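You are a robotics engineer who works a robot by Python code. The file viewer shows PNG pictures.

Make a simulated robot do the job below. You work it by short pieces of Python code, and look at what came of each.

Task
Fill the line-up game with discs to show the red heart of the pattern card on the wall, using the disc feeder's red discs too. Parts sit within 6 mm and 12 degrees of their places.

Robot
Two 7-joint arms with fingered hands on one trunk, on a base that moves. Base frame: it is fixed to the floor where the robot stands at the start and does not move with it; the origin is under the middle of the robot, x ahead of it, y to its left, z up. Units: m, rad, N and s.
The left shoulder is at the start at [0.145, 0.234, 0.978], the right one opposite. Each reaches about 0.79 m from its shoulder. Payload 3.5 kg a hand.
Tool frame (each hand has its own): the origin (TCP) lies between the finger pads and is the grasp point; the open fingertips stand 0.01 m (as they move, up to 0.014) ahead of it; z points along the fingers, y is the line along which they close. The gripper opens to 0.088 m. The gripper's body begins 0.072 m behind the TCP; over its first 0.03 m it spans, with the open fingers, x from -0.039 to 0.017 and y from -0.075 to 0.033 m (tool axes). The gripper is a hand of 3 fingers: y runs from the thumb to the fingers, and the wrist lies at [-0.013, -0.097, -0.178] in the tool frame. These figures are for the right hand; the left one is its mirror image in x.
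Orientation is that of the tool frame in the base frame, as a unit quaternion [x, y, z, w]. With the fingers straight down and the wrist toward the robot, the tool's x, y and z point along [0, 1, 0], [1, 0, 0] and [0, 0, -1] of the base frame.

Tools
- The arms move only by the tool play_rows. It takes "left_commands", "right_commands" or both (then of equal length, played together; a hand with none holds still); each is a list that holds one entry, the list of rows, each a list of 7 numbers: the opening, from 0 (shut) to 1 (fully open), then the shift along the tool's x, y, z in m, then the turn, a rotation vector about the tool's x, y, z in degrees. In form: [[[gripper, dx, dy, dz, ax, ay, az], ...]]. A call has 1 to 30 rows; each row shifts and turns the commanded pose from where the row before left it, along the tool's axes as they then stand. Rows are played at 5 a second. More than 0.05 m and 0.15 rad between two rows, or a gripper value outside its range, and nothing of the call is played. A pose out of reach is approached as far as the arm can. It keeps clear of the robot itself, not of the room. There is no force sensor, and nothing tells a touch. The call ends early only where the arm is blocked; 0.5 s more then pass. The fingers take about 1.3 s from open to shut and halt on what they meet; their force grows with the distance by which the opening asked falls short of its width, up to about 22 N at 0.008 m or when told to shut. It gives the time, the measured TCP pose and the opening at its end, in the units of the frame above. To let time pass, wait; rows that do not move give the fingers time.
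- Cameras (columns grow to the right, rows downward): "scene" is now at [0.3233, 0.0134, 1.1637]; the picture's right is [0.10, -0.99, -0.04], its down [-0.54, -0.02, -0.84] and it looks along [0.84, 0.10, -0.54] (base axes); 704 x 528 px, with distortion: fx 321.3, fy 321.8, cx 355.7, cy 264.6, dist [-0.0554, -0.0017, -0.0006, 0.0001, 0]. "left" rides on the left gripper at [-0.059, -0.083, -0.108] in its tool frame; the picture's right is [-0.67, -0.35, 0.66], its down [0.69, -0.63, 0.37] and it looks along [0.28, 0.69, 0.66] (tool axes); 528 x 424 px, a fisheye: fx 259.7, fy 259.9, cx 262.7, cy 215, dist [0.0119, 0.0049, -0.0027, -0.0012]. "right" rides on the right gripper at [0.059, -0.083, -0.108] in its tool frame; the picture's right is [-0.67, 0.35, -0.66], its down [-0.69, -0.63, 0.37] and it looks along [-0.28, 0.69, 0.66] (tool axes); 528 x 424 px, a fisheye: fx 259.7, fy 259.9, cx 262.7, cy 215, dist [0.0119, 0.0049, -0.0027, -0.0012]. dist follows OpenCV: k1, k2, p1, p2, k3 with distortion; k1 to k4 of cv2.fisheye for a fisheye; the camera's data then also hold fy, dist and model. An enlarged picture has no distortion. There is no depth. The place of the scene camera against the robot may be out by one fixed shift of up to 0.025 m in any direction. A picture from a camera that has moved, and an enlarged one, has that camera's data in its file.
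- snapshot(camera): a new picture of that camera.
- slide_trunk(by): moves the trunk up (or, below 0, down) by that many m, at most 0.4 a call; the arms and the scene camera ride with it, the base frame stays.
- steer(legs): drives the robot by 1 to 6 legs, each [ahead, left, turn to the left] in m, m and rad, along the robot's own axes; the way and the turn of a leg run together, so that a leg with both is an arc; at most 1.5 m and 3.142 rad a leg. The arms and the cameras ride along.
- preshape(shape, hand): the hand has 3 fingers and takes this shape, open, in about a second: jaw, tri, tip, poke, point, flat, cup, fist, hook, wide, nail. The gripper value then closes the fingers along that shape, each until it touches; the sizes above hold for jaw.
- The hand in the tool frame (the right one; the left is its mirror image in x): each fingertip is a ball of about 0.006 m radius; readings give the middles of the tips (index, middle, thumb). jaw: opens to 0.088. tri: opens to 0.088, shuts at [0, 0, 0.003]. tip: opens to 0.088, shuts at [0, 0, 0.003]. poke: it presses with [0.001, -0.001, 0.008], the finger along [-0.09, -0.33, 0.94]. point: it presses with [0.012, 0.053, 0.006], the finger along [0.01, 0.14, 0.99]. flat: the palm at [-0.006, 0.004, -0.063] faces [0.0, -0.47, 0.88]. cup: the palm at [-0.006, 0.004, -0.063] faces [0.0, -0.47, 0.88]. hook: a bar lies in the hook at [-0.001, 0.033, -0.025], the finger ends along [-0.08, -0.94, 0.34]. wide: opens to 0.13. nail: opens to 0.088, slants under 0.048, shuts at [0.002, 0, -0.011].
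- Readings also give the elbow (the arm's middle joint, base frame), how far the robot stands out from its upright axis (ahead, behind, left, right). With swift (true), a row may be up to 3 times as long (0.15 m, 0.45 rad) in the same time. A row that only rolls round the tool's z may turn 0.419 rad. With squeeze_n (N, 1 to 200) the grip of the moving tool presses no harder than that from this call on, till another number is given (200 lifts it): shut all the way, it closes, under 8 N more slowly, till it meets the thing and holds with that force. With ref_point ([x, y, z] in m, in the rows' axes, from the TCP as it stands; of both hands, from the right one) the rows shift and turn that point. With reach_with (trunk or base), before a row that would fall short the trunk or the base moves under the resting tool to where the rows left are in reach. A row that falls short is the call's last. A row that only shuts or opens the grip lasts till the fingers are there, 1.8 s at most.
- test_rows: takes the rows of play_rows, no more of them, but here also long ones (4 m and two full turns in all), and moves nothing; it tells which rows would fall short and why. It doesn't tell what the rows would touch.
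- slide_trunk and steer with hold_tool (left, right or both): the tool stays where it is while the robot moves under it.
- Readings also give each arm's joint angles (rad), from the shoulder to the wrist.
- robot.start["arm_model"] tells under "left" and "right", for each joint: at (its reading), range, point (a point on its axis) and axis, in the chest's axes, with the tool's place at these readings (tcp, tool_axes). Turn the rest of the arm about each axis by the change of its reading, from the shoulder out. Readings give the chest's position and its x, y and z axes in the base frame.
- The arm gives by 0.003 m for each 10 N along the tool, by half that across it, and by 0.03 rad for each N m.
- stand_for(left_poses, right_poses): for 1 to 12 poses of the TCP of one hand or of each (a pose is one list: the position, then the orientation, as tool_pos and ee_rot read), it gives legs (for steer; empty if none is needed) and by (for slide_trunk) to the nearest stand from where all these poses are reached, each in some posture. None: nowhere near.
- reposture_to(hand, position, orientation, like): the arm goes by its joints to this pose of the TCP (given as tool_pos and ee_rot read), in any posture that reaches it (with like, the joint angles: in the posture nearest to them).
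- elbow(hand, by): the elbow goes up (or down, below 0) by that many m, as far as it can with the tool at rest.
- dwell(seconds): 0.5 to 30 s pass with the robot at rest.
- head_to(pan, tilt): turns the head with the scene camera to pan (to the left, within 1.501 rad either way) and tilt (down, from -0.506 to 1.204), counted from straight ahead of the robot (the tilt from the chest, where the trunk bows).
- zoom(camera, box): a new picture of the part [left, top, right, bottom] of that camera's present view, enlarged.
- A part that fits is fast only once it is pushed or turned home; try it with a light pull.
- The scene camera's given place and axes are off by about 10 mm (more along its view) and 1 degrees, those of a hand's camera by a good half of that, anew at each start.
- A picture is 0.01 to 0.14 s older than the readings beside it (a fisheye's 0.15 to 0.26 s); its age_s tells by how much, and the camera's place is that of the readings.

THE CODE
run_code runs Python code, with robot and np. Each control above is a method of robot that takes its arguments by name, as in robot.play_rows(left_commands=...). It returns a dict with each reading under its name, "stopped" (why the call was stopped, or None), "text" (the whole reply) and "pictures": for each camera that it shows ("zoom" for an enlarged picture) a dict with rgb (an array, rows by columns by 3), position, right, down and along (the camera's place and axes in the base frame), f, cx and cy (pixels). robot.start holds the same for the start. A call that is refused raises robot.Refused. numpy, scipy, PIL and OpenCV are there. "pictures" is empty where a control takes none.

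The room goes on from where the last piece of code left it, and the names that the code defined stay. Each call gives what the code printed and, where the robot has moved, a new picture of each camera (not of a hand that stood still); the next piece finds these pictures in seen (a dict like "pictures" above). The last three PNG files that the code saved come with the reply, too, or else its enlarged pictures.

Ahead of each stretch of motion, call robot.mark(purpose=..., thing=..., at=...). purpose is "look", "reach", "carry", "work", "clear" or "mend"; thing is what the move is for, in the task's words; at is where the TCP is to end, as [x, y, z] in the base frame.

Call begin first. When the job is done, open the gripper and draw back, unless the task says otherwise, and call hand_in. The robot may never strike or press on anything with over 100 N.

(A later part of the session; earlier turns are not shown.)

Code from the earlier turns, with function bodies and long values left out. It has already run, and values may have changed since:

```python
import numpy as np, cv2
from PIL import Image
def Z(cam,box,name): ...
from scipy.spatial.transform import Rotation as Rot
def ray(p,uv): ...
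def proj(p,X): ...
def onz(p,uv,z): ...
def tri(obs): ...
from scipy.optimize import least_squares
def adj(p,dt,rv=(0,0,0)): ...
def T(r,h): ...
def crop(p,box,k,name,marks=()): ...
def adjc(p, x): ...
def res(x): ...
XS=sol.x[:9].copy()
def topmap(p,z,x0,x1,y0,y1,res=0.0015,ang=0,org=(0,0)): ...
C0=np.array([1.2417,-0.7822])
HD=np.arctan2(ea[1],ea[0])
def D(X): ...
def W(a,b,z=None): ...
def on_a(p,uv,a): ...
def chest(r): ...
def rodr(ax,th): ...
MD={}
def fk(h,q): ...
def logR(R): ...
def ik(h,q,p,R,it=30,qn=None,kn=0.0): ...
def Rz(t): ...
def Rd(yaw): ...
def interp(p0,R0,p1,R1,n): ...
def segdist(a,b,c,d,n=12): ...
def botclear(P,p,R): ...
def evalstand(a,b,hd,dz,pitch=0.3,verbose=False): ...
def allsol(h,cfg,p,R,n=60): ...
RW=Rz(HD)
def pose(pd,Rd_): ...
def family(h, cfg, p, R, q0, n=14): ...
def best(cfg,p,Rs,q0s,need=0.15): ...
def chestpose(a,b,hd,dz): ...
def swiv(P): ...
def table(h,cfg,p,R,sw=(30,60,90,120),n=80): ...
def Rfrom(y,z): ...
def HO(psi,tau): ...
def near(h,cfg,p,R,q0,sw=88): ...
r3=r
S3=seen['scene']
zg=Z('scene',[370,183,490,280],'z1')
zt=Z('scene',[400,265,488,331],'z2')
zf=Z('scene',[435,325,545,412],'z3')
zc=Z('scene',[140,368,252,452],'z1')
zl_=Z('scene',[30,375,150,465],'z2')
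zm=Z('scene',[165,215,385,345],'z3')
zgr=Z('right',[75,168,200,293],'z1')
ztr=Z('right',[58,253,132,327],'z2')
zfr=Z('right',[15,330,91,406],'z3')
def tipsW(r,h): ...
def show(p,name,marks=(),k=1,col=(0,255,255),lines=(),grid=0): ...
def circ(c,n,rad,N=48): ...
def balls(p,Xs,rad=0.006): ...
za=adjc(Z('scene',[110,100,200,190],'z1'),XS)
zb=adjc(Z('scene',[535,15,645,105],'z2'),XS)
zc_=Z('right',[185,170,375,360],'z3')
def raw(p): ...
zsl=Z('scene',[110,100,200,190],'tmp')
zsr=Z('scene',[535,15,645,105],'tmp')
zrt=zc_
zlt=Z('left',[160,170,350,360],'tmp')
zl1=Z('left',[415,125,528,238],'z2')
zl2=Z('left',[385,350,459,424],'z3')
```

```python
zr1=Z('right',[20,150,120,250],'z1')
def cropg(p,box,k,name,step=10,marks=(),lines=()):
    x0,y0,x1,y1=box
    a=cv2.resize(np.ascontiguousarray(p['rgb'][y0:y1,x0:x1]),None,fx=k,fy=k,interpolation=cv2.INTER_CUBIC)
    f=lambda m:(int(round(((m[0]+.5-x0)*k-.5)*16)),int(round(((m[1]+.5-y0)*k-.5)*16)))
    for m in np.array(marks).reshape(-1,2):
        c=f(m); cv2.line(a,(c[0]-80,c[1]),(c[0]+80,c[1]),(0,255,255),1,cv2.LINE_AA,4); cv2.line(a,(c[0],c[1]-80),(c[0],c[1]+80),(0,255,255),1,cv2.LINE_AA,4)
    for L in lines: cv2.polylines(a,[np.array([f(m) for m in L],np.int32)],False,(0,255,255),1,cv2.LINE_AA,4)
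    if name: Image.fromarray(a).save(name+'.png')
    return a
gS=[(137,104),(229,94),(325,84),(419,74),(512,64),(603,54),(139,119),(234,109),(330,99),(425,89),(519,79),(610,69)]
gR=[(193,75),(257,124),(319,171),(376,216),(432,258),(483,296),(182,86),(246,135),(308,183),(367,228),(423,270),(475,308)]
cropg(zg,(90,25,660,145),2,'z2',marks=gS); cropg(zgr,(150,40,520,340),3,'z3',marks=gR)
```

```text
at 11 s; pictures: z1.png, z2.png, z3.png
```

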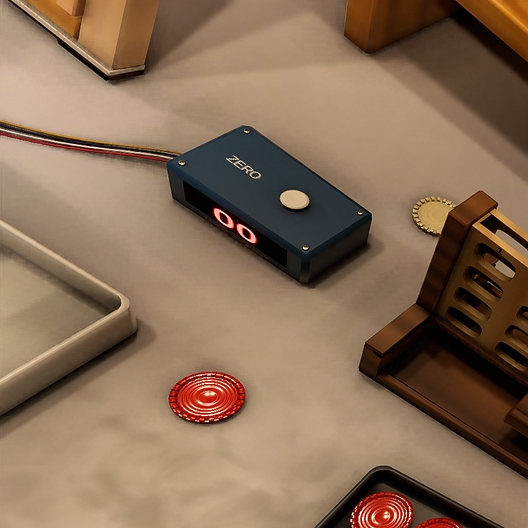

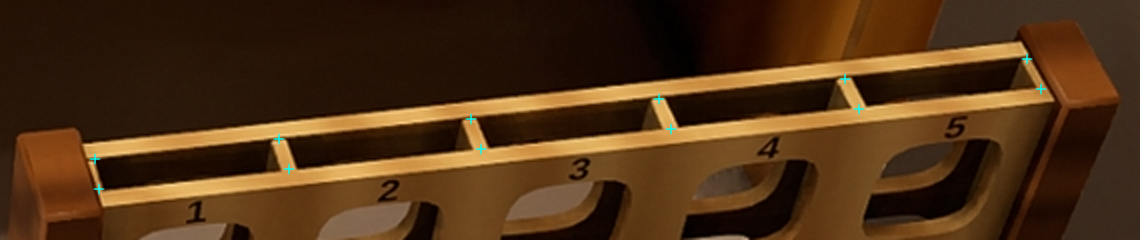

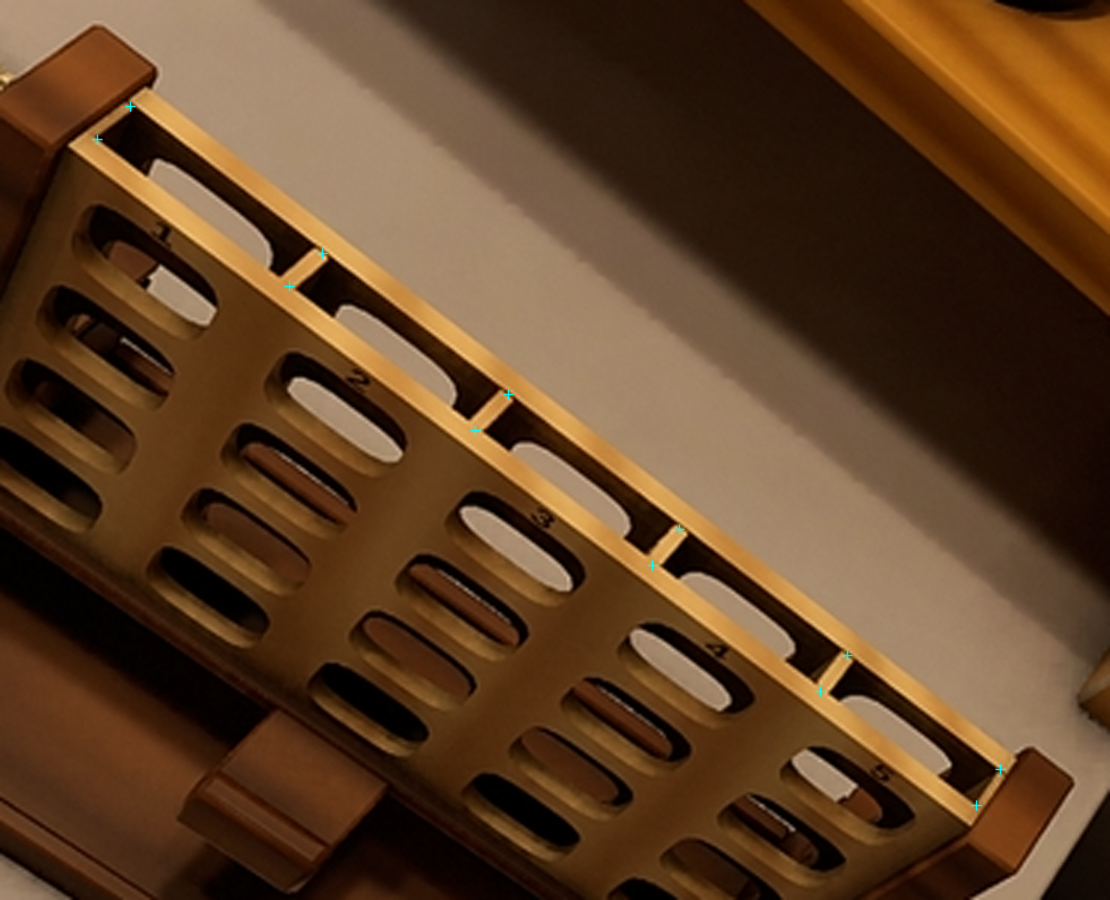

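```python
def meta(p): return {k:v for k,v in p.items() if k!='rgb'}
OBS=[]   # (camera, pose id, picture data, landmark name or fixed point, uv, sigma px)
def ob(cam,pid,p,items,sig=1.2):
    for n,uv in items: OBS.append((cam,pid,meta(p),n,np.array(uv,float),sig))
ob('scene','s3',zm,[('cr9',(609.5,130)),('red7',(661,320)),('btn',(564,171)),('sBL',(493,163)),('sBR',(593,152)),('sFR',(603,194)),('sFL',(500,203))],1.0)
ob('left','l3',zl1,[('cr9',(74,249)),('red7',(359,356)),('btn',(108,304)),('sBR',(112,269)),('sFR',(167,295)),('sFL',(82,374)),('sBL',(29,343))],1.5)
ob('right','r3',zr1,[('cr9',(434,215)),('red7',(206,396)),('btn',(294,199)),('sBL',(247,130)),('sBR',(359,212)),('sFR',(305,247)),('sFL',(182,162))],1.2)
ob('scene','s3',zc,zip(['c1','c2','c3','c4','c5','c6'],[(321,146),(434,137),(296,263),(414,255),(269,389),(392,381)]),2)
ob('left','l3',zl2,zip(['c1','c2','c3','c4'],[(194,337),(270,310),(273,454),(359,429)]),2)
tn=['t1','t2','t3','t4','t5','t6']
ob('scene','s3',zt,zip(tn,[(191,233),(308,208),(423,184),(234,342),(354,317),(471,290)]),2)
ob('right','r3',ztr,zip(tn,[(261,164),(339,201),(413,236),(194,238),(278,274),(357,309)]),2)
gn=['gb%d'%i for i in range(6)]+['gf%d'%i for i in range(6)]
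gS=[(137.5,103.5),(229,94),(325,84),(419,74),(512,64),(601.5,54),(140,119),(234.5,109),(330,99),(425,89),(519,79),(609,69)]
ob('scene','s3',zg,zip(gn,gS),1.0); ob('right','r3',zgr,zip(gn,gR),0.8)
ob('scene','s3',zsl,zip(tipsW(r3,'left'),[(457,174),(397,179),(318,434)]),5)
ob('scene','s3',zsr,zip(tipsW(r3,'right'),[(152,245),(205,247),(422,434)]),6)
ob('right',None,zrt,zip(tipsW(r3,'right'),[(244,76),(274,109),(108,412)]),4)
ob('left',None,zlt,zip(tipsW(r3,'left'),[(242,99),(213,130),(382,433)]),4)
CAL={'scene':np.zeros(6),'left':np.zeros(6),'right':np.zeros(6)}; LM={}; PP={}
def solveBA(extra=None,ps=(0.0007,0.002),verbose=True):
    from collections import Counter
    cnt=Counter(o[3] for o in OBS if isinstance(o[3],str)); names=[n for n in cnt if cnt[n]>1]
    use=[o for o in OBS if not isinstance(o[3],str) or o[3] in names]
    pids=sorted({o[1] for o in use if o[1] and o[0]!='scene'}); cams=list(CAL)
    for n in names:
        if n not in LM: LM[n]=tri([(adjc(o[2],CAL[o[0]]),o[4]) for o in use if isinstance(o[3],str) and o[3]==n])[0]
    x0=np.concatenate([CAL[c] for c in cams]+[PP.get(p,np.zeros(6)) for p in pids]+[LM[n] for n in names])
    nc=6*len(cams); npp=6*len(pids)
    groups={}
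    for o in use: groups.setdefault((o[0],o[1],tuple(o[2]['position']),o[2]['f'],o[2]['cx'],o[2]['cy']),[]).append(o)
    def unpack(x):
        return {c:x[6*i:6*i+6] for i,c in enumerate(cams)},{p:x[nc+6*i:nc+6*i+6] for i,p in enumerate(pids)},{n:x[nc+npp+3*i:nc+npp+3*i+3] for i,n in enumerate(names)}
    def f(x):
        c_,p_,l_=unpack(x); out=[]
        for k,g in groups.items():
            q=adjc(g[0][2],c_[k[0]]+p_.get(k[1],0))
            X=np.array([l_[o[3]] if isinstance(o[3],str) else o[3] for o in g])
            out.append(((np.atleast_2d(proj(q,X))-np.array([o[4] for o in g]))/np.array([o[5] for o in g])[:,None]).ravel())
        for c in cams:
            sp,sr=(0.016,0.014) if c.startswith('scene') else (0.005,0.008)
            out+= [c_[c][:3]/sp,c_[c][3:]/sr]
        for p in pids: out+=[p_[p][:3]/ps[0],p_[p][3:]/ps[1]]
        if extra: out.append(np.array(extra(l_)))
        return np.concatenate(out)
    so=least_squares(f,x0,x_scale=0.001); c_,p_,l_=unpack(so.x)
    CAL.update(c_); PP.update(p_); LM.update(l_)
    if verbose:
        i=0
        for k,g in groups.items():
            e=so.fun[i:i+2*len(g)]; i+=2*len(g); print(k[0],k[1],len(g),'rms %.2f max %.2f'%(np.sqrt((e**2).mean()),np.abs(e).max()))
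        for c in cams: print(c,CAL[c])
        for p in pids: print(p,PP[p])
    return so
def ex1(l):
    o=[(l[n][2]-l['red7'][2])/0.0005 for n in ['cr9']]
    o+=[(l[n][2]-l['t1'][2])/0.0003 for n in tn[1:]+['c1','c2','c3','c4']]
    o+=[(l[n][2]-l['gb0'][2])/0.0003 for n in gn[1:]]
    return o
so=solveBA(ex1)
for n in LM: print(n,LM[n],D(LM[n]))
```

```text
scene s3 7 rms 0.65 max 1.37
left l3 7 rms 1.26 max 3.88
right r3 7 rms 0.50 max 1.18
scene s3 4 rms 0.19 max 0.33
left l3 4 rms 0.24 max 0.35
scene s3 6 rms 0.14 max 0.23
right r3 6 rms 0.20 max 0.49
scene s3 12 rms 0.58 max 1.25
right r3 12 rms 0.59 max 1.35
scene s3 3 rms 0.70 max 1.19
scene s3 3 rms 0.22 max 0.39
right None 3 rms 0.40 max 0.71
left None 3 rms 0.30 max 0.45
scene [ 0.006  -0.0151  0.0061 -0.002  -0.0098  0.0073]
left [ 0.0024 -0.0014 -0.0054  0.0003  0.0092  0.0019]
right [-0.0017  0.0032 -0.0041 -0.0108  0.0035  0.0034]
l3 [-0.     -0.0003 -0.0001  0.0004  0.0003 -0.    ]
r3 [ 0.0002 -0.0002 -0.0002 -0.0002  0.0004  0.    ]
cr9 [ 1.4267 -0.2396  0.7399] [0.4685 0.3304 0.7399]
red7 [ 1.2837 -0.3555  0.74  ] [0.2846 0.3207 0.74  ]
btn [ 1.3434 -0.245   0.7817] [0.3978 0.375  0.7817]
sBL [ 1.3309 -0.1894  0.7732] [0.4204 0.4273 0.7732]
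sBR [ 1.3747 -0.2539  0.7763] [0.4179 0.3495 0.7763]
sFR [ 1.3423 -0.2781  0.7756] [0.3775 0.3489 0.7756]
sFL [ 1.2972 -0.2164  0.7777] [0.3773 0.4253 0.7777]
c1 [ 0.9367 -0.1347  0.7433] [0.1335 0.7031 0.7433]
c2 [ 0.9558 -0.1659  0.7433] [0.1306 0.6667 0.7433]
c3 [ 0.9067 -0.1541  0.7433] [0.0978 0.7051 0.7433]
c4 [ 0.9257 -0.1856  0.7432] [0.0947 0.6685 0.7432]
t1 [ 1.3468 -0.458   0.7433] [0.2755 0.2007 0.7433]
t2 [ 1.3702 -0.4852  0.7433] [0.2784 0.1649 0.7433]
t3 [ 1.3934 -0.5124  0.7433] [0.2813 0.1292 0.7433]
t4 [ 1.3188 -0.4809  0.7433] [0.2394 0.1986 0.7433]
t5 [ 1.342  -0.5081  0.7433] [0.2422 0.1629 0.7433]
t6 [ 1.3653 -0.535   0.7433] [0.2453 0.1274 0.7433]
gb0 [ 1.4074 -0.3319  0.9212] [0.3986 0.2671 0.9212]
gb1 [ 1.4285 -0.3609  0.9212] [0.3987 0.2312 0.9212]
gb2 [ 1.4505 -0.391   0.9212] [0.3987 0.1939 0.9212]
gb3 [ 1.4718 -0.4211  0.9213] [0.3983 0.157  0.9213]
gb4 [ 1.494  -0.4511  0.9212] [0.3987 0.1198 0.9212]
gb5 [ 1.5155 -0.48    0.9212] [0.3991 0.0837 0.9212]
gf0 [ 1.401  -0.3367  0.9211] [0.3906 0.267  0.9211]
gf1 [ 1.4219 -0.366   0.9212] [0.3903 0.231  0.9212]
gf2 [ 1.4433 -0.3961  0.9212] [0.39   0.194  0.9212]
gf3 [ 1.465  -0.4262  0.9212] [0.3898 0.1569 0.9212]
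gf4 [ 1.4868 -0.4561  0.9212] [0.3899 0.1199 0.9212]
gf5 [ 1.5083 -0.485   0.9212] [0.3904 0.0839 0.9212]
at 11 s; pictures: none, as the robot has not moved
```

```python
def C(cam,p,pid=None): return adjc(p,CAL[cam]+PP.get(pid,0))
ZT=0.733
zca=C('scene',zc); zla=C('scene',zl_); zta=C('scene',zt); ztra=C('right',ztr,'r3'); zl2a=C('left',zl2,'l3')
LM['c5']=onz(zca,(269,389),0.7433); LM['c6']=onz(zca,(392,381),0.7433)
for n,uv in [('red1',(362,167)),('cr1',(565,159)),('red2',(444,332)),('cr2',(197,421))]:
    LM[n]=onz(zla,uv,0.740); print(n,D(LM[n]))
print(D(LM['c5']),D(LM['c6']))
up=np.array([0,0,1.])
def discl(p,c,n=up,rad=0.016,th=0.0065): return [proj(p,circ(c,n,rad)),proj(p,circ(np.array(c)-th*np.array(n),n,rad))]
cropg(zta,(90,80,600,440),2,'z1',lines=sum([discl(zta,LM[n]) for n in ('t1','t2','t3')],[]))
cropg(zla,(120,90,640,490),2,'z2',lines=sum([discl(zla,LM[n]) for n in ('red1','cr2')],[]))
print('red tray rim',[D(tri([(zta,a),(ztra,b)])[0]) for a,b in [((108,150),(260,93)),((474,89),(485,213)),((588,322),(367,376)),((196,402),(101,252))]])
print('green rim',[D(tri([(zca,a),(zl2a,b)])[0]) for a,b in [((255,72),(114,295)),((500,56),(270,228))]])
zfa=C('scene',zf); zfra=C('right',zfr,'r3')
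for n,a,b in [('white near stud',(365,360),(177,203)),('white far stud',(430,187),(308,140)),('yellow near stud',(255,326),(198,148)),('green',(424,70),(385,87)),('white L far',(369,64),(372,74))]:
    X,e=tri([(zfa,a),(zfra,b)]); print(n,D(X),e)
cropg(zfra,(160,40,410,220),4,'z3')
```

```text
red1 [0.1335 0.9057 0.74  ]
cr1 [0.1245 0.828  0.74  ]
red2 [0.0688 0.855  0.74  ]
cr2 [0.0526 0.9331 0.74  ]
[0.0621 0.7075 0.7433] [0.0586 0.6704 0.7433]
red tray rim [array([0.2963, 0.2219, 0.7601]), array([0.3022, 0.1107, 0.7581]), array([0.2232, 0.1067, 0.7592]), array([0.2184, 0.2187, 0.7555])]
green rim [array([0.1568, 0.7207, 0.7568]), array([0.1512, 0.6425, 0.7534])]
white near stud [0.0328 0.18   0.8658] [0.0009, 0.0009]
white far stud [0.0739 0.1429 0.8665] [0.0001, 0.0001]
yellow near stud [0.0509 0.196  0.8424] [0.0007, 0.0007]
green [0.1124 0.1207 0.8505] [0.0003, 0.0003]
white L far [0.1169 0.1366 0.8507] [0.0, 0.0]
at 11 s; pictures: z1.png, z2.png, z3.png
```

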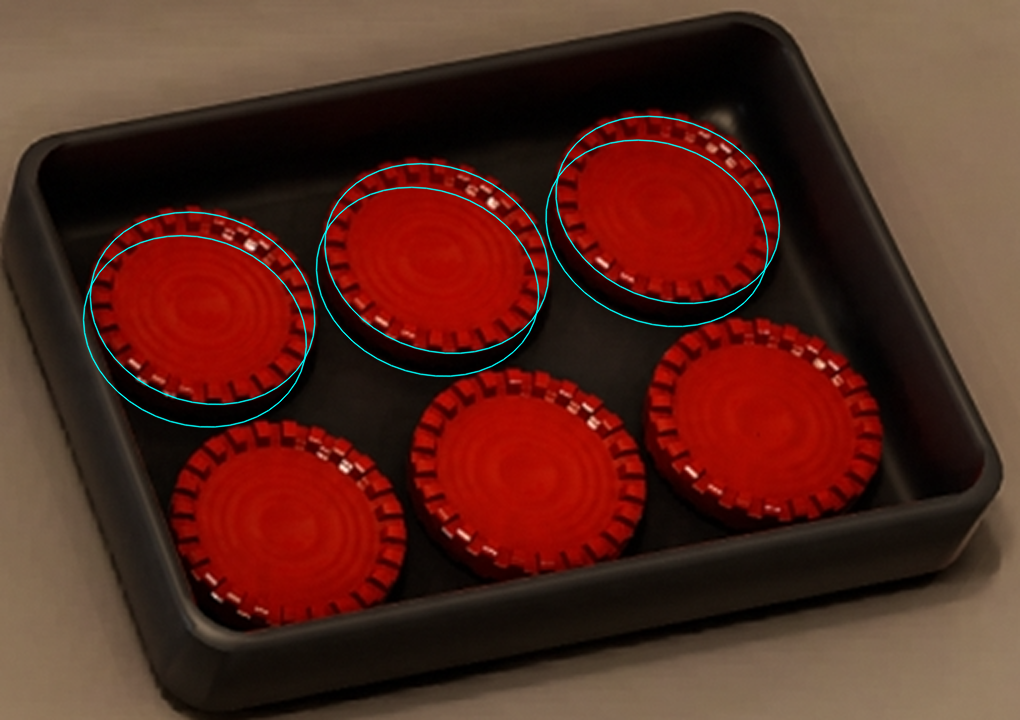

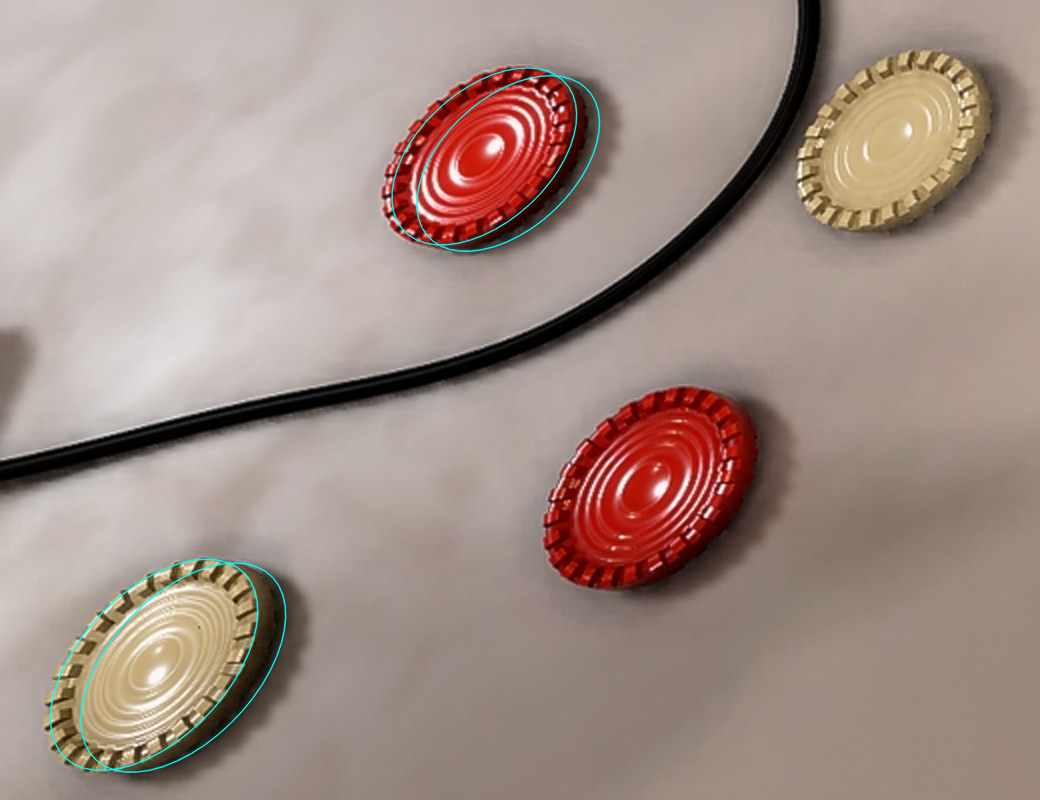

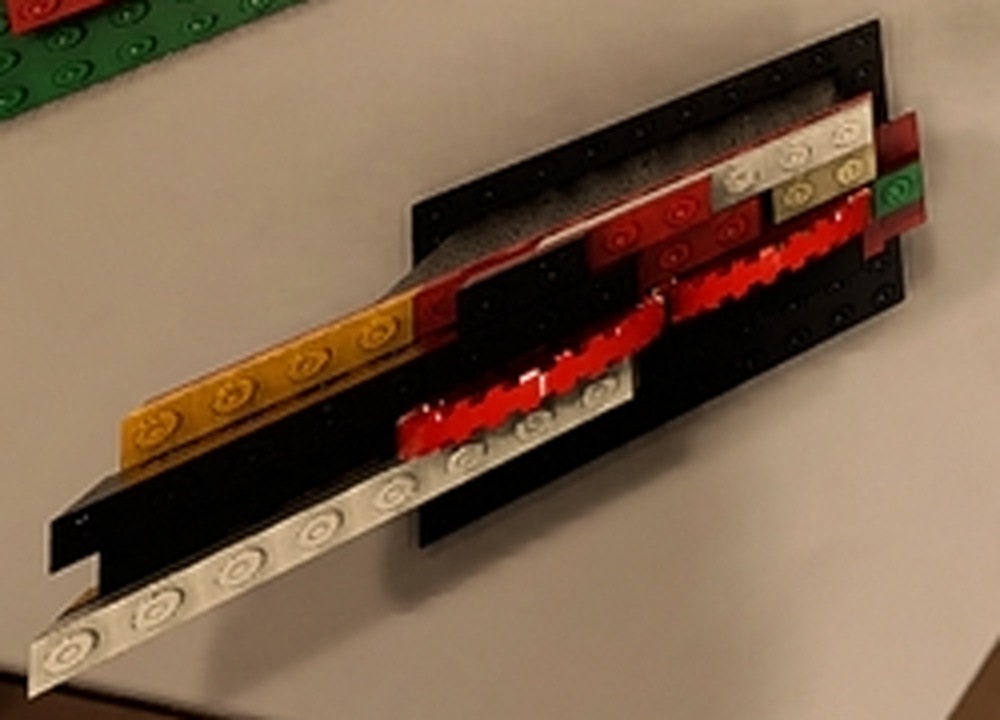

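```python
def topD(p,z,a0,a1,b0,b1,res=0.0002): return topmap(p,z,a0,a1,b0,b1,res,ang=HD,org=C0)
Image.fromarray(np.hstack([topD(zca,0.7565,0.03,0.17,0.63,0.75),topD(zca,0.7445,0.03,0.17,0.63,0.75)])).save('z1.png')
Image.fromarray(np.hstack([topD(ztra,0.757,0.205,0.315,0.095,0.235,0.00025),topD(zta,0.757,0.205,0.315,0.095,0.235,0.00025)])).save('z2.png')
S3a=C('scene',S3)
print('bottle foot',[D(onz(S3a,uv,0.745)) for uv in [(225,376),(298,385),(260,407)]])
print('bottle head',[D(onz(S3a,uv,1.005)) for uv in [(201,333),(201,346),(271,315),(272,324)]])
def chestD(r):
    cp,cR=chest(r); return D(cp),RW.T@cR
def TD(r,h):
    p,R=T(r,h); return D(p),RW.T@R
cpD,cRD=chestD(r3)
def chestpose(*cfg): return cpD,cRD
def fkD(h,q):
    p,R,P,A=fk(h,q); return cpD+cRD@p,cRD@R,P@cRD.T+cpD
print(TD(r3,'right')[0],fkD('right',r3['right_joint angles'])[0],TD(r3,'left')[0],fkD('left',r3['left_joint angles'])[0])
cfg=(0,)
for p in [(.24,.44,1.06),(.25,.42,1.04)]:
  for psi,tau in ((-.8,.8),(-.8,1.0),(-.65,1.05),(-.7,.9)):
        RL,RR=HO(psi,tau)
        print(p,psi,tau,'\n   L',near('left',cfg,p,RL,[1.3,.9,-1.2,2.1,1.9,-1.1,1.0]),'\n   R',near('right',cfg,p,RR,[1.3,.9,-1.1,2.1,.5,-1.,1.3]))
for b in (.25,.10): print('ins',near('right',cfg,(.394,b,.93),Rd(0),[1.15,1.11,-1.17,1.41,1.33,-1.,0.99]))
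for n,y in (('cr1',-.3),('cr1',0),('cr2',-.3),('c5',-.8),('c2',-.8)): print(n,y,near('left',cfg,D(LM[n]),Rd(y),[.2,1.1,-.9,2,.6,-.7,.6]))
```

```text
bottle foot [array([0.1542, 0.634 , 0.745 ]), array([0.1171, 0.4931, 0.745 ]), array([0.0868, 0.565 , 0.745 ])]
bottle head [array([0.1194, 0.5742, 1.005 ]), array([0.1021, 0.5722, 1.005 ]), array([0.1319, 0.4875, 1.005 ]), array([0.1191, 0.4863, 1.005 ])]
[0.2533 0.1129 1.2299] [0.2473 0.1133 1.2323] [0.3125 0.6024 1.141 ] [0.307  0.6029 1.1428]
(0.24, 0.44, 1.06) -0.8 0.8 
   L (array([ 1.28,  0.97, -1.11,  1.69,  2.37, -0.91,  0.46]), array([0.1 , 0.83, 1.18]), 'bot', 0.116, 'mg', 0.49, 'dsw', 2) 
   R (array([ 1.24,  0.91, -1.31,  2.19,  0.08, -0.82,  1.76]), array([0.06, 0.02, 1.16]), 'bot', 0.078, 'mg', 0.32, 'dsw', 1)
(0.24, 0.44, 1.06) -0.8 1.0 
   L (array([ 1.27,  0.97, -1.19,  1.62,  2.7 , -0.87,  0.23]), array([0.1 , 0.83, 1.17]), 'bot', 0.115, 'mg', 0.16, 'dsw', 2) 
   R (array([ 1.33,  0.9 , -1.27,  2.17,  0.54, -0.87,  1.5 ]), array([0.07, 0.03, 1.18]), 'bot', 0.093, 'mg', 0.34, 'dsw', 2)
(0.24, 0.44, 1.06) -0.65 1.05 
   L (array([ 1.21,  1.03, -1.16,  1.73,  2.56, -0.67,  0.33]), array([0.08, 0.85, 1.17]), 'bot', 0.095, 'mg', 0.3, 'dsw', 1) 
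   R (array([ 1.33,  0.93, -1.24,  2.1 ,  0.77, -0.66,  1.14]), array([0.06, 0.02, 1.18]), 'bot', 0.109, 'mg', 0.42, 'dsw', 1)
(0.24, 0.44, 1.06) -0.7 0.9 
   L (array([ 1.21,  1.  , -1.08,  1.74,  2.34, -0.8 ,  0.51]), array([0.09, 0.84, 1.17]), 'bot', 0.11, 'mg', 0.52, 'dsw', 2) 
   R (array([ 1.25,  0.93, -1.25,  2.15,  0.35, -0.65,  1.45]), array([0.06, 0.01, 1.16]), 'bot', 0.095, 'mg', 0.37, 'dsw', 0)
(0.25, 0.42, 1.04) -0.8 0.8 
   L (array([ 1.27,  0.89, -1.13,  1.62,  2.33, -0.89,  0.44]), array([0.11, 0.81, 1.16]), 'bot', 0.11, 'mg', 0.53, 'dsw', 3) 
   R (array([ 1.16,  0.95, -1.3 ,  2.15, -0.02, -0.72,  1.74]), array([0.04, 0.  , 1.14]), 'bot', 0.082, 'mg', 0.36, 'dsw', 1)
(0.25, 0.42, 1.04) -0.8 1.0 
   L (array([ 1.27,  0.89, -1.21,  1.53,  2.68, -0.86,  0.21]), array([0.11, 0.81, 1.16]), 'bot', 0.11, 'mg', 0.18, 'dsw', 1) 
   R (array([ 1.28,  0.94, -1.29,  2.14,  0.47, -0.77,  1.46]), array([0.06, 0.01, 1.17]), 'bot', 0.093, 'mg', 0.37, 'dsw', 2)
(0.25, 0.42, 1.04) -0.65 1.05 
   L (array([ 1.2 ,  0.94, -1.18,  1.66,  2.53, -0.66,  0.32]), array([0.09, 0.83, 1.15]), 'bot', 0.093, 'mg', 0.34, 'dsw', 0) 
   R (array([ 1.2 ,  0.94, -1.15,  2.06,  0.82, -0.62,  0.95]), array([0.05, 0.01, 1.15]), 'bot', 0.11, 'mg', 0.45, 'dsw', 3)
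(0.25, 0.42, 1.04) -0.7 0.9 
   L (array([ 1.3 ,  0.95, -1.24,  1.67,  2.41, -0.7 ,  0.39]), array([0.1 , 0.82, 1.18]), 'bot', 0.105, 'mg', 0.45, 'dsw', 3) 
   R (array([ 1.19,  0.97, -1.25,  2.11,  0.27, -0.55,  1.42]), array([0.04, 0.  , 1.15]), 'bot', 0.098, 'mg', 0.41, 'dsw', 1)
ins (array([ 1.28,  0.77, -1.23,  1.38,  1.21, -1.2 ,  1.32]), array([0.08, 0.05, 1.15]), 'bot', 0.208, 'mg', 1.14, 'dsw', 0)
ins (array([ 1.18,  1.03, -1.17,  1.31,  1.36, -0.98,  0.9 ]), array([ 0.03, -0.01,  1.16]), 'bot', 0.326, 'mg', 1.2, 'dsw', 4)
cr1 -0.3 (array([-0.28,  1.04, -0.22,  1.83,  1.02, -0.63,  0.21]), array([-0.22,  0.93,  1.04]), 'bot', 0.209, 'mg', 0.68, 'dsw', 1)
cr1 0 (array([-0.26,  1.08, -0.33,  1.91,  0.56, -0.72,  0.97]), array([-0.21,  0.94,  1.05]), 'bot', 0.2, 'mg', 0.6, 'dsw', 2)
cr2 -0.3 (array([-0.51,  1.32, -0.25,  1.67, -1.24,  0.23,  2.2 ]), array([-0.23,  0.96,  1.13]), 'bot', 0.308, 'mg', 0.64, 'dsw', 32)
c5 -0.8 (array([-0.26,  1.06, -0.44,  2.07,  1.04, -0.66, -0.06]), array([-0.21,  0.93,  1.04]), 'bot', 0.122, 'mg', 0.44, 'dsw', 0)
c2 -0.8 (array([ 0.22,  1.14, -0.86,  1.97,  0.88, -0.61,  0.33]), array([-0.1 ,  0.93,  1.05]), 'bot', 0.063, 'mg', 0.55, 'dsw', 3)
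at 11 s; pictures: z1.png, z2.png
```

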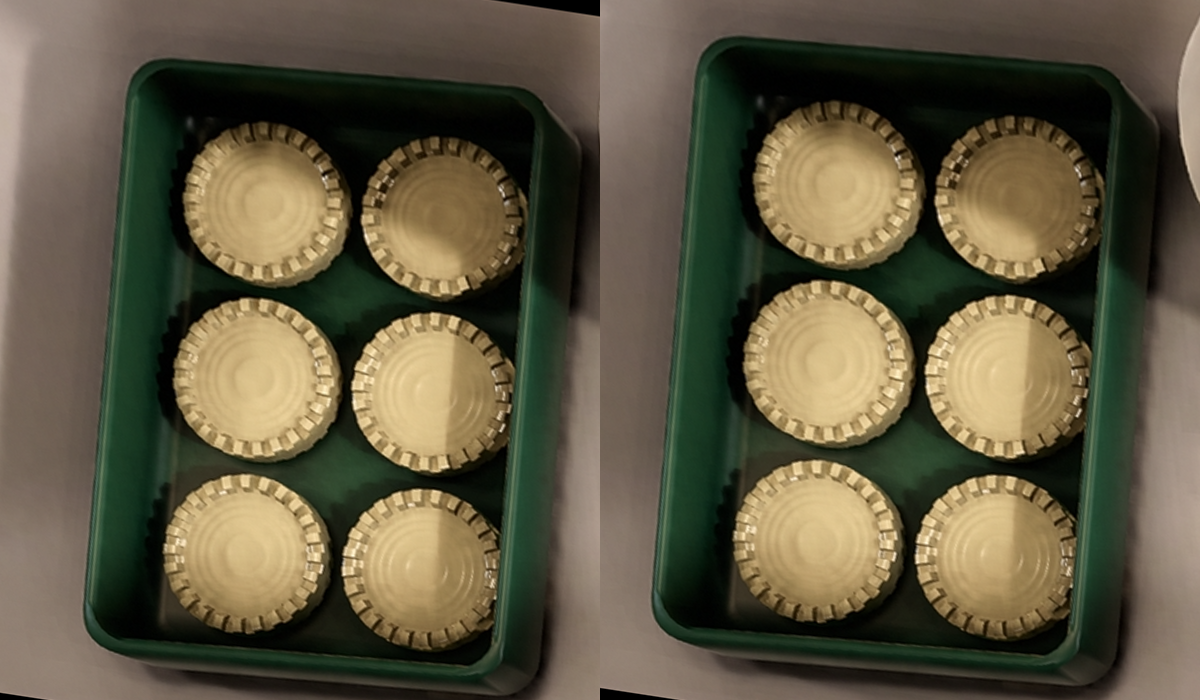

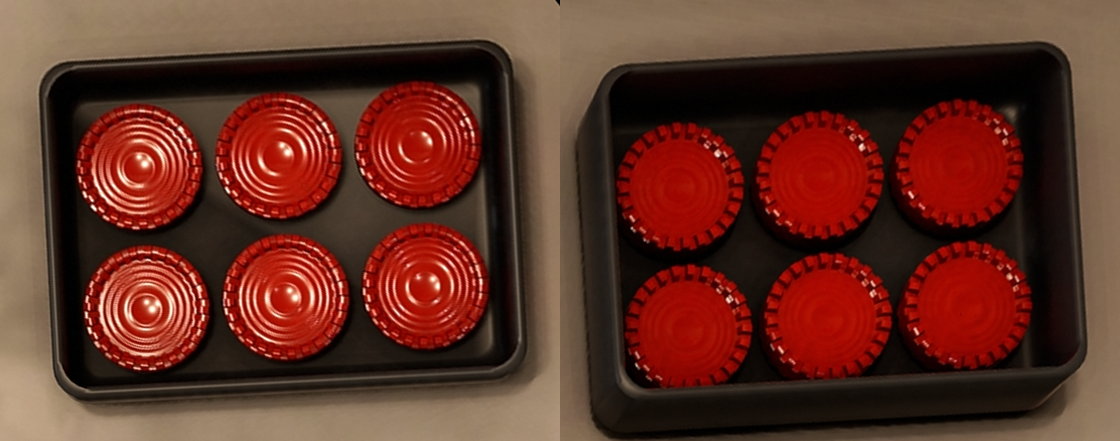

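```python
cpD=cpD+np.array([0.0058,-0.0004,-0.002])
from scipy.spatial.transform import Slerp
cur=r3
def upd(r):
    global cur
    if 'right_tool_pos' in r: cur=r
    return r
def Wp(p): return [float(v) for v in W(*p)]
def path(start,wps,vmax=0.042,wmax=0.135,blend=0.04,ease=(1,1),nmin=1):
    # start, wps: (p,R,grip) in desk coordinates; rounded corners, eased ends; gives a list of (p,R,grip)
    K=[start]+list(wps); L=[]
    for (p0,R0,g0),(p1,R1,g1) in zip(K[:-1],K[1:]):
        L.append(max(np.linalg.norm(np.array(p1)-np.array(p0))/vmax,np.linalg.norm(logR(R1@R0.T))/wmax,1e-3))
    S=np.concatenate([[0],np.cumsum(L)]); P=np.array([k[0] for k in K],float); G=np.array([k[2] for k in K],float)
    sl=Slerp(S,Rot.from_matrix([k[1] for k in K]))
    ramp=min(1.5,S[-1]); r0,r1=ramp*ease[0],ramp*ease[1]
    Tt=S[-1]+(r0+r1)/2; n=max(nmin,int(np.ceil(Tt-1e-9))); tt=np.linspace(0,Tt,400)
    v=np.minimum(1,np.minimum((tt+1e-9)/max(r0,1e-9),(Tt-tt+1e-9)/max(r1,1e-9))); ss=np.concatenate([[0],np.cumsum((v[1:]+v[:-1])/2)]); ss*=S[-1]/ss[-1]
    out=[]
    for k in range(1,n+1):
        s_=min(S[-1],np.interp(Tt*k/n,tt,ss)); w=min(blend/vmax,s_,S[-1]-s_)
        sm=np.clip(s_+w*np.linspace(-1,1,9),0,S[-1])
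        p=np.array([np.interp(sm,S,P[:,i]).mean() for i in range(3)])
        out.append((p,sl(sm).mean().as_matrix(),float(np.interp(s_,S,G))))
    return out
def torows(start,seq):
    p0,R0=start[0],start[1]; rows=[]
    for p,R,g in seq:
        rows.append([float(np.clip(g,0,1))]+[float(v) for v in R0.T@(p-p0)]+[float(v) for v in np.degrees(logR(R0.T@R))]); p0,R0=p,R
    return rows
CMD={h:TD(r3,h)+(1.0,) for h in ('left','right')}
def simarm(h,seq,q=None):
    q=np.array(cur[h+'_joint angles'] if q is None else q,float); rng=MD[h]['rng']; mb=9;mm=9;me=0;m6=9;mdq=0
    for p,R,g in seq:
        q0=q; q,e=ik(h,q,cRD.T@(p-cpD),cRD.T@R); P=fkD(h,q)[2]
        mb=min(mb,botclear(P,p,R)); mm=min(mm,np.minimum(q-rng[:,0],rng[:,1]-q).min()); me=max(me,e); m6=min(m6,abs(q[5])); mdq=max(mdq,np.abs(q-q0).max())
    print(h,len(seq),'rows; bottle %.3f margin %.2f err %.4f |q6| %.2f dq %.2f'%(mb,mm,me,m6,mdq),np.round(q,2),'elbow',np.round(P[3],2)); return q
def play(left=None,right=None,test=False,**kw):
    seqs={h:list(s_) for h,s_ in (('left',left),('right',right)) if s_}
    n=max(len(s_) for s_ in seqs.values())
    for s_ in seqs.values(): s_+= [s_[-1]]*(n-len(s_))
    if test:
        o=robot.test_rows(**{h+'_commands':[torows(CMD[h],s_[:30])] for h,s_ in seqs.items()}); print('TEST',o['text']); return o
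    for i in range(0,n,30):
        o=upd(robot.play_rows(**{h+'_commands':[torows(CMD[h],s_[i:i+30])] for h,s_ in seqs.items()},**kw))
        for h,s_ in seqs.items(): CMD[h]=s_[i:i+30][-1]
        if o['stopped'] or 'short' in o['text']:
            print('STOPPED',o['text']); raise RuntimeError('stopped')
    stat(*seqs); return o
def stat(*hs):
    for h in hs or ('left','right'):
        p,R=TD(cur,h)
        print(h,'t=%.1f'%cur['clock'],'tcp',p,'err mm',np.round((p-CMD[h][0])*1e3,1),'rot mrad',np.round(logR(R@CMD[h][1].T)*1e3),'open',cur[h+'_opening'],'\n    q',cur[h+'_joint angles'],'elbow',np.round(D(cur[h+'_elbow']),3),'tips',cur[h+'_fingertips'])
HP=np.array([.25,.43,1.05]); RLh,RRh=HO(-.78,.87)
print(near('left',cfg,HP,RLh,[1.3,.9,-1.2,2.1,1.9,-1.1,1.0]))
pw=HP-0.11*RRh[:,2]+np.array([0.03,-0.02,0.0]); print('wait',pw)
qw=near('right',cfg,pw,RRh,[1.3,.9,-1.1,2.1,.3,-.8,1.6]); print(qw)
q0=np.array(r3['right_joint angles'])
for k in np.linspace(0,1,11):
    p,R,P=fkD('right',q0+(qw[0]-q0)*k); print(np.round(p,3),'z',np.round(R[:,2],2),'wrist',np.round(P[6],2),round(botclear(P,p,R),3))
```

```text
(array([ 1.24,  0.93, -1.1 ,  1.65,  2.4 , -0.89,  0.43]), array([0.1 , 0.83, 1.16]), 'bot', 0.115, 'mg', 0.46, 'dsw', 3)
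wait [0.2301 0.3596 1.1341]
(array([ 1.22,  1.25, -1.04,  2.34,  0.62, -0.64,  1.35]), array([ 0.  , -0.05,  1.21]), 'bot', 0.195, 'mg', 0.17, 'dsw', 2)
[0.253 0.113 1.23 ] z [ 0. -0. -1.] wrist [0.19 0.1  1.36] 0.386
[0.247 0.187 1.215] z [-0.05  0.38 -0.92] wrist [0.19 0.13 1.34] 0.386
[0.232 0.255 1.217] z [-0.13  0.73 -0.67] wrist [0.19 0.16 1.32] 0.345
[0.217 0.308 1.234] z [-0.14  0.95 -0.29] wrist [0.18 0.18 1.31] 0.313
[0.21  0.344 1.256] z [-0.01  0.99  0.11] wrist [0.17 0.2  1.29] 0.293
[0.214 0.361 1.273] z [0.26 0.89 0.37] wrist [0.17 0.22 1.28] 0.282
[0.228 0.366 1.275] z [0.59 0.7  0.4 ] wrist [0.16 0.23 1.27] 0.274
[0.242 0.365 1.258] z [0.83 0.53 0.18] wrist [0.16 0.24 1.26] 0.263
[0.25  0.363 1.224] z [ 0.89  0.42 -0.19] wrist [0.16 0.25 1.24] 0.234
[0.246 0.361 1.18 ] z [ 0.74  0.4  -0.55] wrist [0.15 0.25 1.22] 0.205
[0.229 0.36  1.132] z [ 0.45  0.46 -0.77] wrist [0.14 0.26 1.19] 0.194
at 11 s; pictures: none, as the robot has not moved
```

```python
d1=D(LM['cr1'])
robot.mark(purpose="reach", thing="cream disc", at=Wp((d1[0],d1[1],0.738)))
upd(robot.preshape(shape='tip',hand='left'))
Rp=Rd(0.0)
seq=path(CMD['left'],[((.16,.80,1.02),Rp,.7),((d1[0],d1[1],.90),Rp,.52),((d1[0],d1[1],.785),Rp,.48)])
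simarm('left',seq)
o=play(left=seq); print(o['text'])
```

```text
left 14 rows; bottle 0.159 margin 0.08 err 0.0001 |q6| 0.61 dq 0.29 [ 0.62  1.63 -1.55  2.1  -0.   -0.68  2.11] elbow [-0.08  0.96  1.2 ]
left t=16.1 tcp [0.125  0.8275 0.7865] err mm [ 0.5 -0.5  1.5] rot mrad [0. 0. 0.] open 0.0417 
    q [0.6, 1.641, -1.508, 2.107, 0.012, -0.674, 2.094] elbow [-0.09   0.965  1.2  ] tips [[0.0003, 0.0275, 0.0025], [0.0078, -0.0028, -0.0389], [-0.0001, -0.0265, 0.0019]]
clock: 16.1
left_tool_pos: [0.8568, -0.0391, 0.7865]
left_ee_rot: [0.454, 0.891, 0.0, 0.0]
left_opening: 0.0417
left_shape: tip
left_fingertips: [[0.0003, 0.0275, 0.0025], [0.0078, -0.0028, -0.0389], [-0.0001, -0.0265, 0.0019]]
left_joint angles: [0.6, 1.641, -1.508, 2.107, 0.012, -0.674, 2.094]
left_elbow: [0.6018, -0.0544, 1.1996]
right_tool_pos: [1.3815, -0.5419, 1.23]
right_ee_rot: [0.477, 0.879, -0.002, 0.0]
right_opening: 0.0877
right_shape: jaw
right_fingertips: [[0.005, 0.0489, 0.0019], [-0.0089, 0.0492, 0.0025], [-0.0003, -0.0503, 0.0005]]
right_joint angles: [1.602, 1.499, -0.929, 1.868, -2.185, 1.777, -2.913]
right_elbow: [1.2389, -0.8625, 1.2982]
left joints allow a turn about the tool's z of: [4.887, -1.222]
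trunk travel left (down, up): [-0.275, 0.18]
robot x, y, heading: [0.8092, -0.557, 0.574]
stands out: [0.556, 0.256, 0.606, 0.554]
chest position: [0.8071, -0.5613, 1.1945]
chest axes: [[0.8357, 0.5414, -0.0921], [-0.5437, 0.8393, -0.0003], [0.0771, 0.0503, 0.9958]]
head pan, tilt: [-0.098, 0.852]
at 16 s; pictures: scene, left
```

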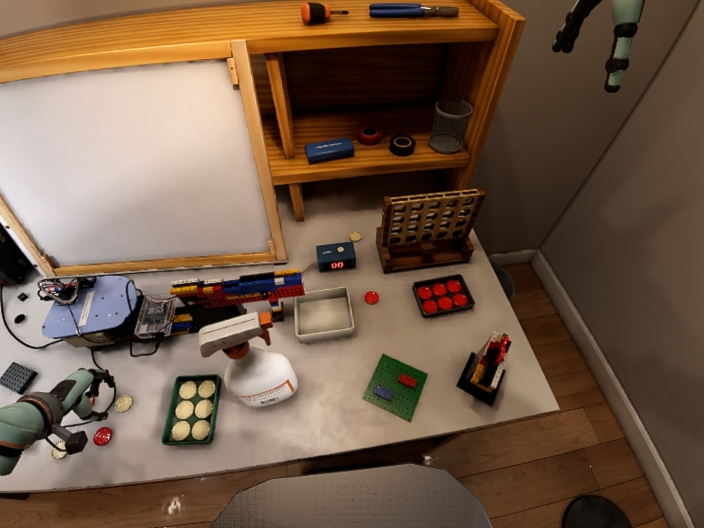

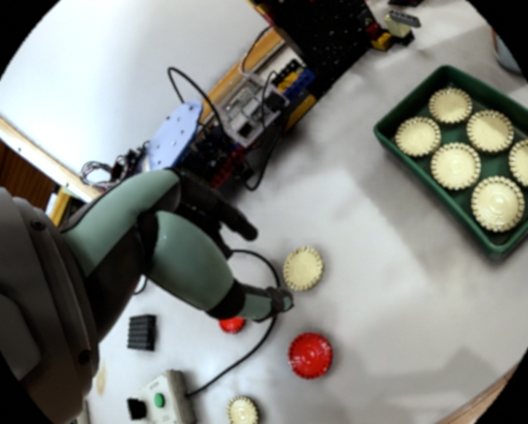

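```python
r4=cur; L4=seen['left']; S4=seen['scene']
zA=Z('left',[215,195,365,385],'tmp'); a_=C('left',zA)
show(a_,'z1',k=2,lines=balls(a_,tipsW(r4,'left')[[0,2]])+discl(a_,LM['cr1'])[:1]+discl(a_,LM['red2'])[:1])
zB=Z('left',[365,55,528,265],'tmp'); a_=C('left',zB); show(a_,'z2',k=2,marks=[proj(a_,LM['c%d'%i]) for i in range(1,7)])
zC=Z('scene',[20,360,150,470],'tmp'); a_=C('scene',zC); show(a_,'z3',lines=balls(a_,tipsW(r4,'left')[[0,2]])+discl(a_,LM['cr1'])[:1])
print(zA['rgb'].shape,zB['rgb'].shape,zA['f'],zB['f'])
```

```text
(528, 528, 3) (528, 528, 3) 592.4 215.5
at 16 s; pictures: z2.png, tmp.png, z3.png
```

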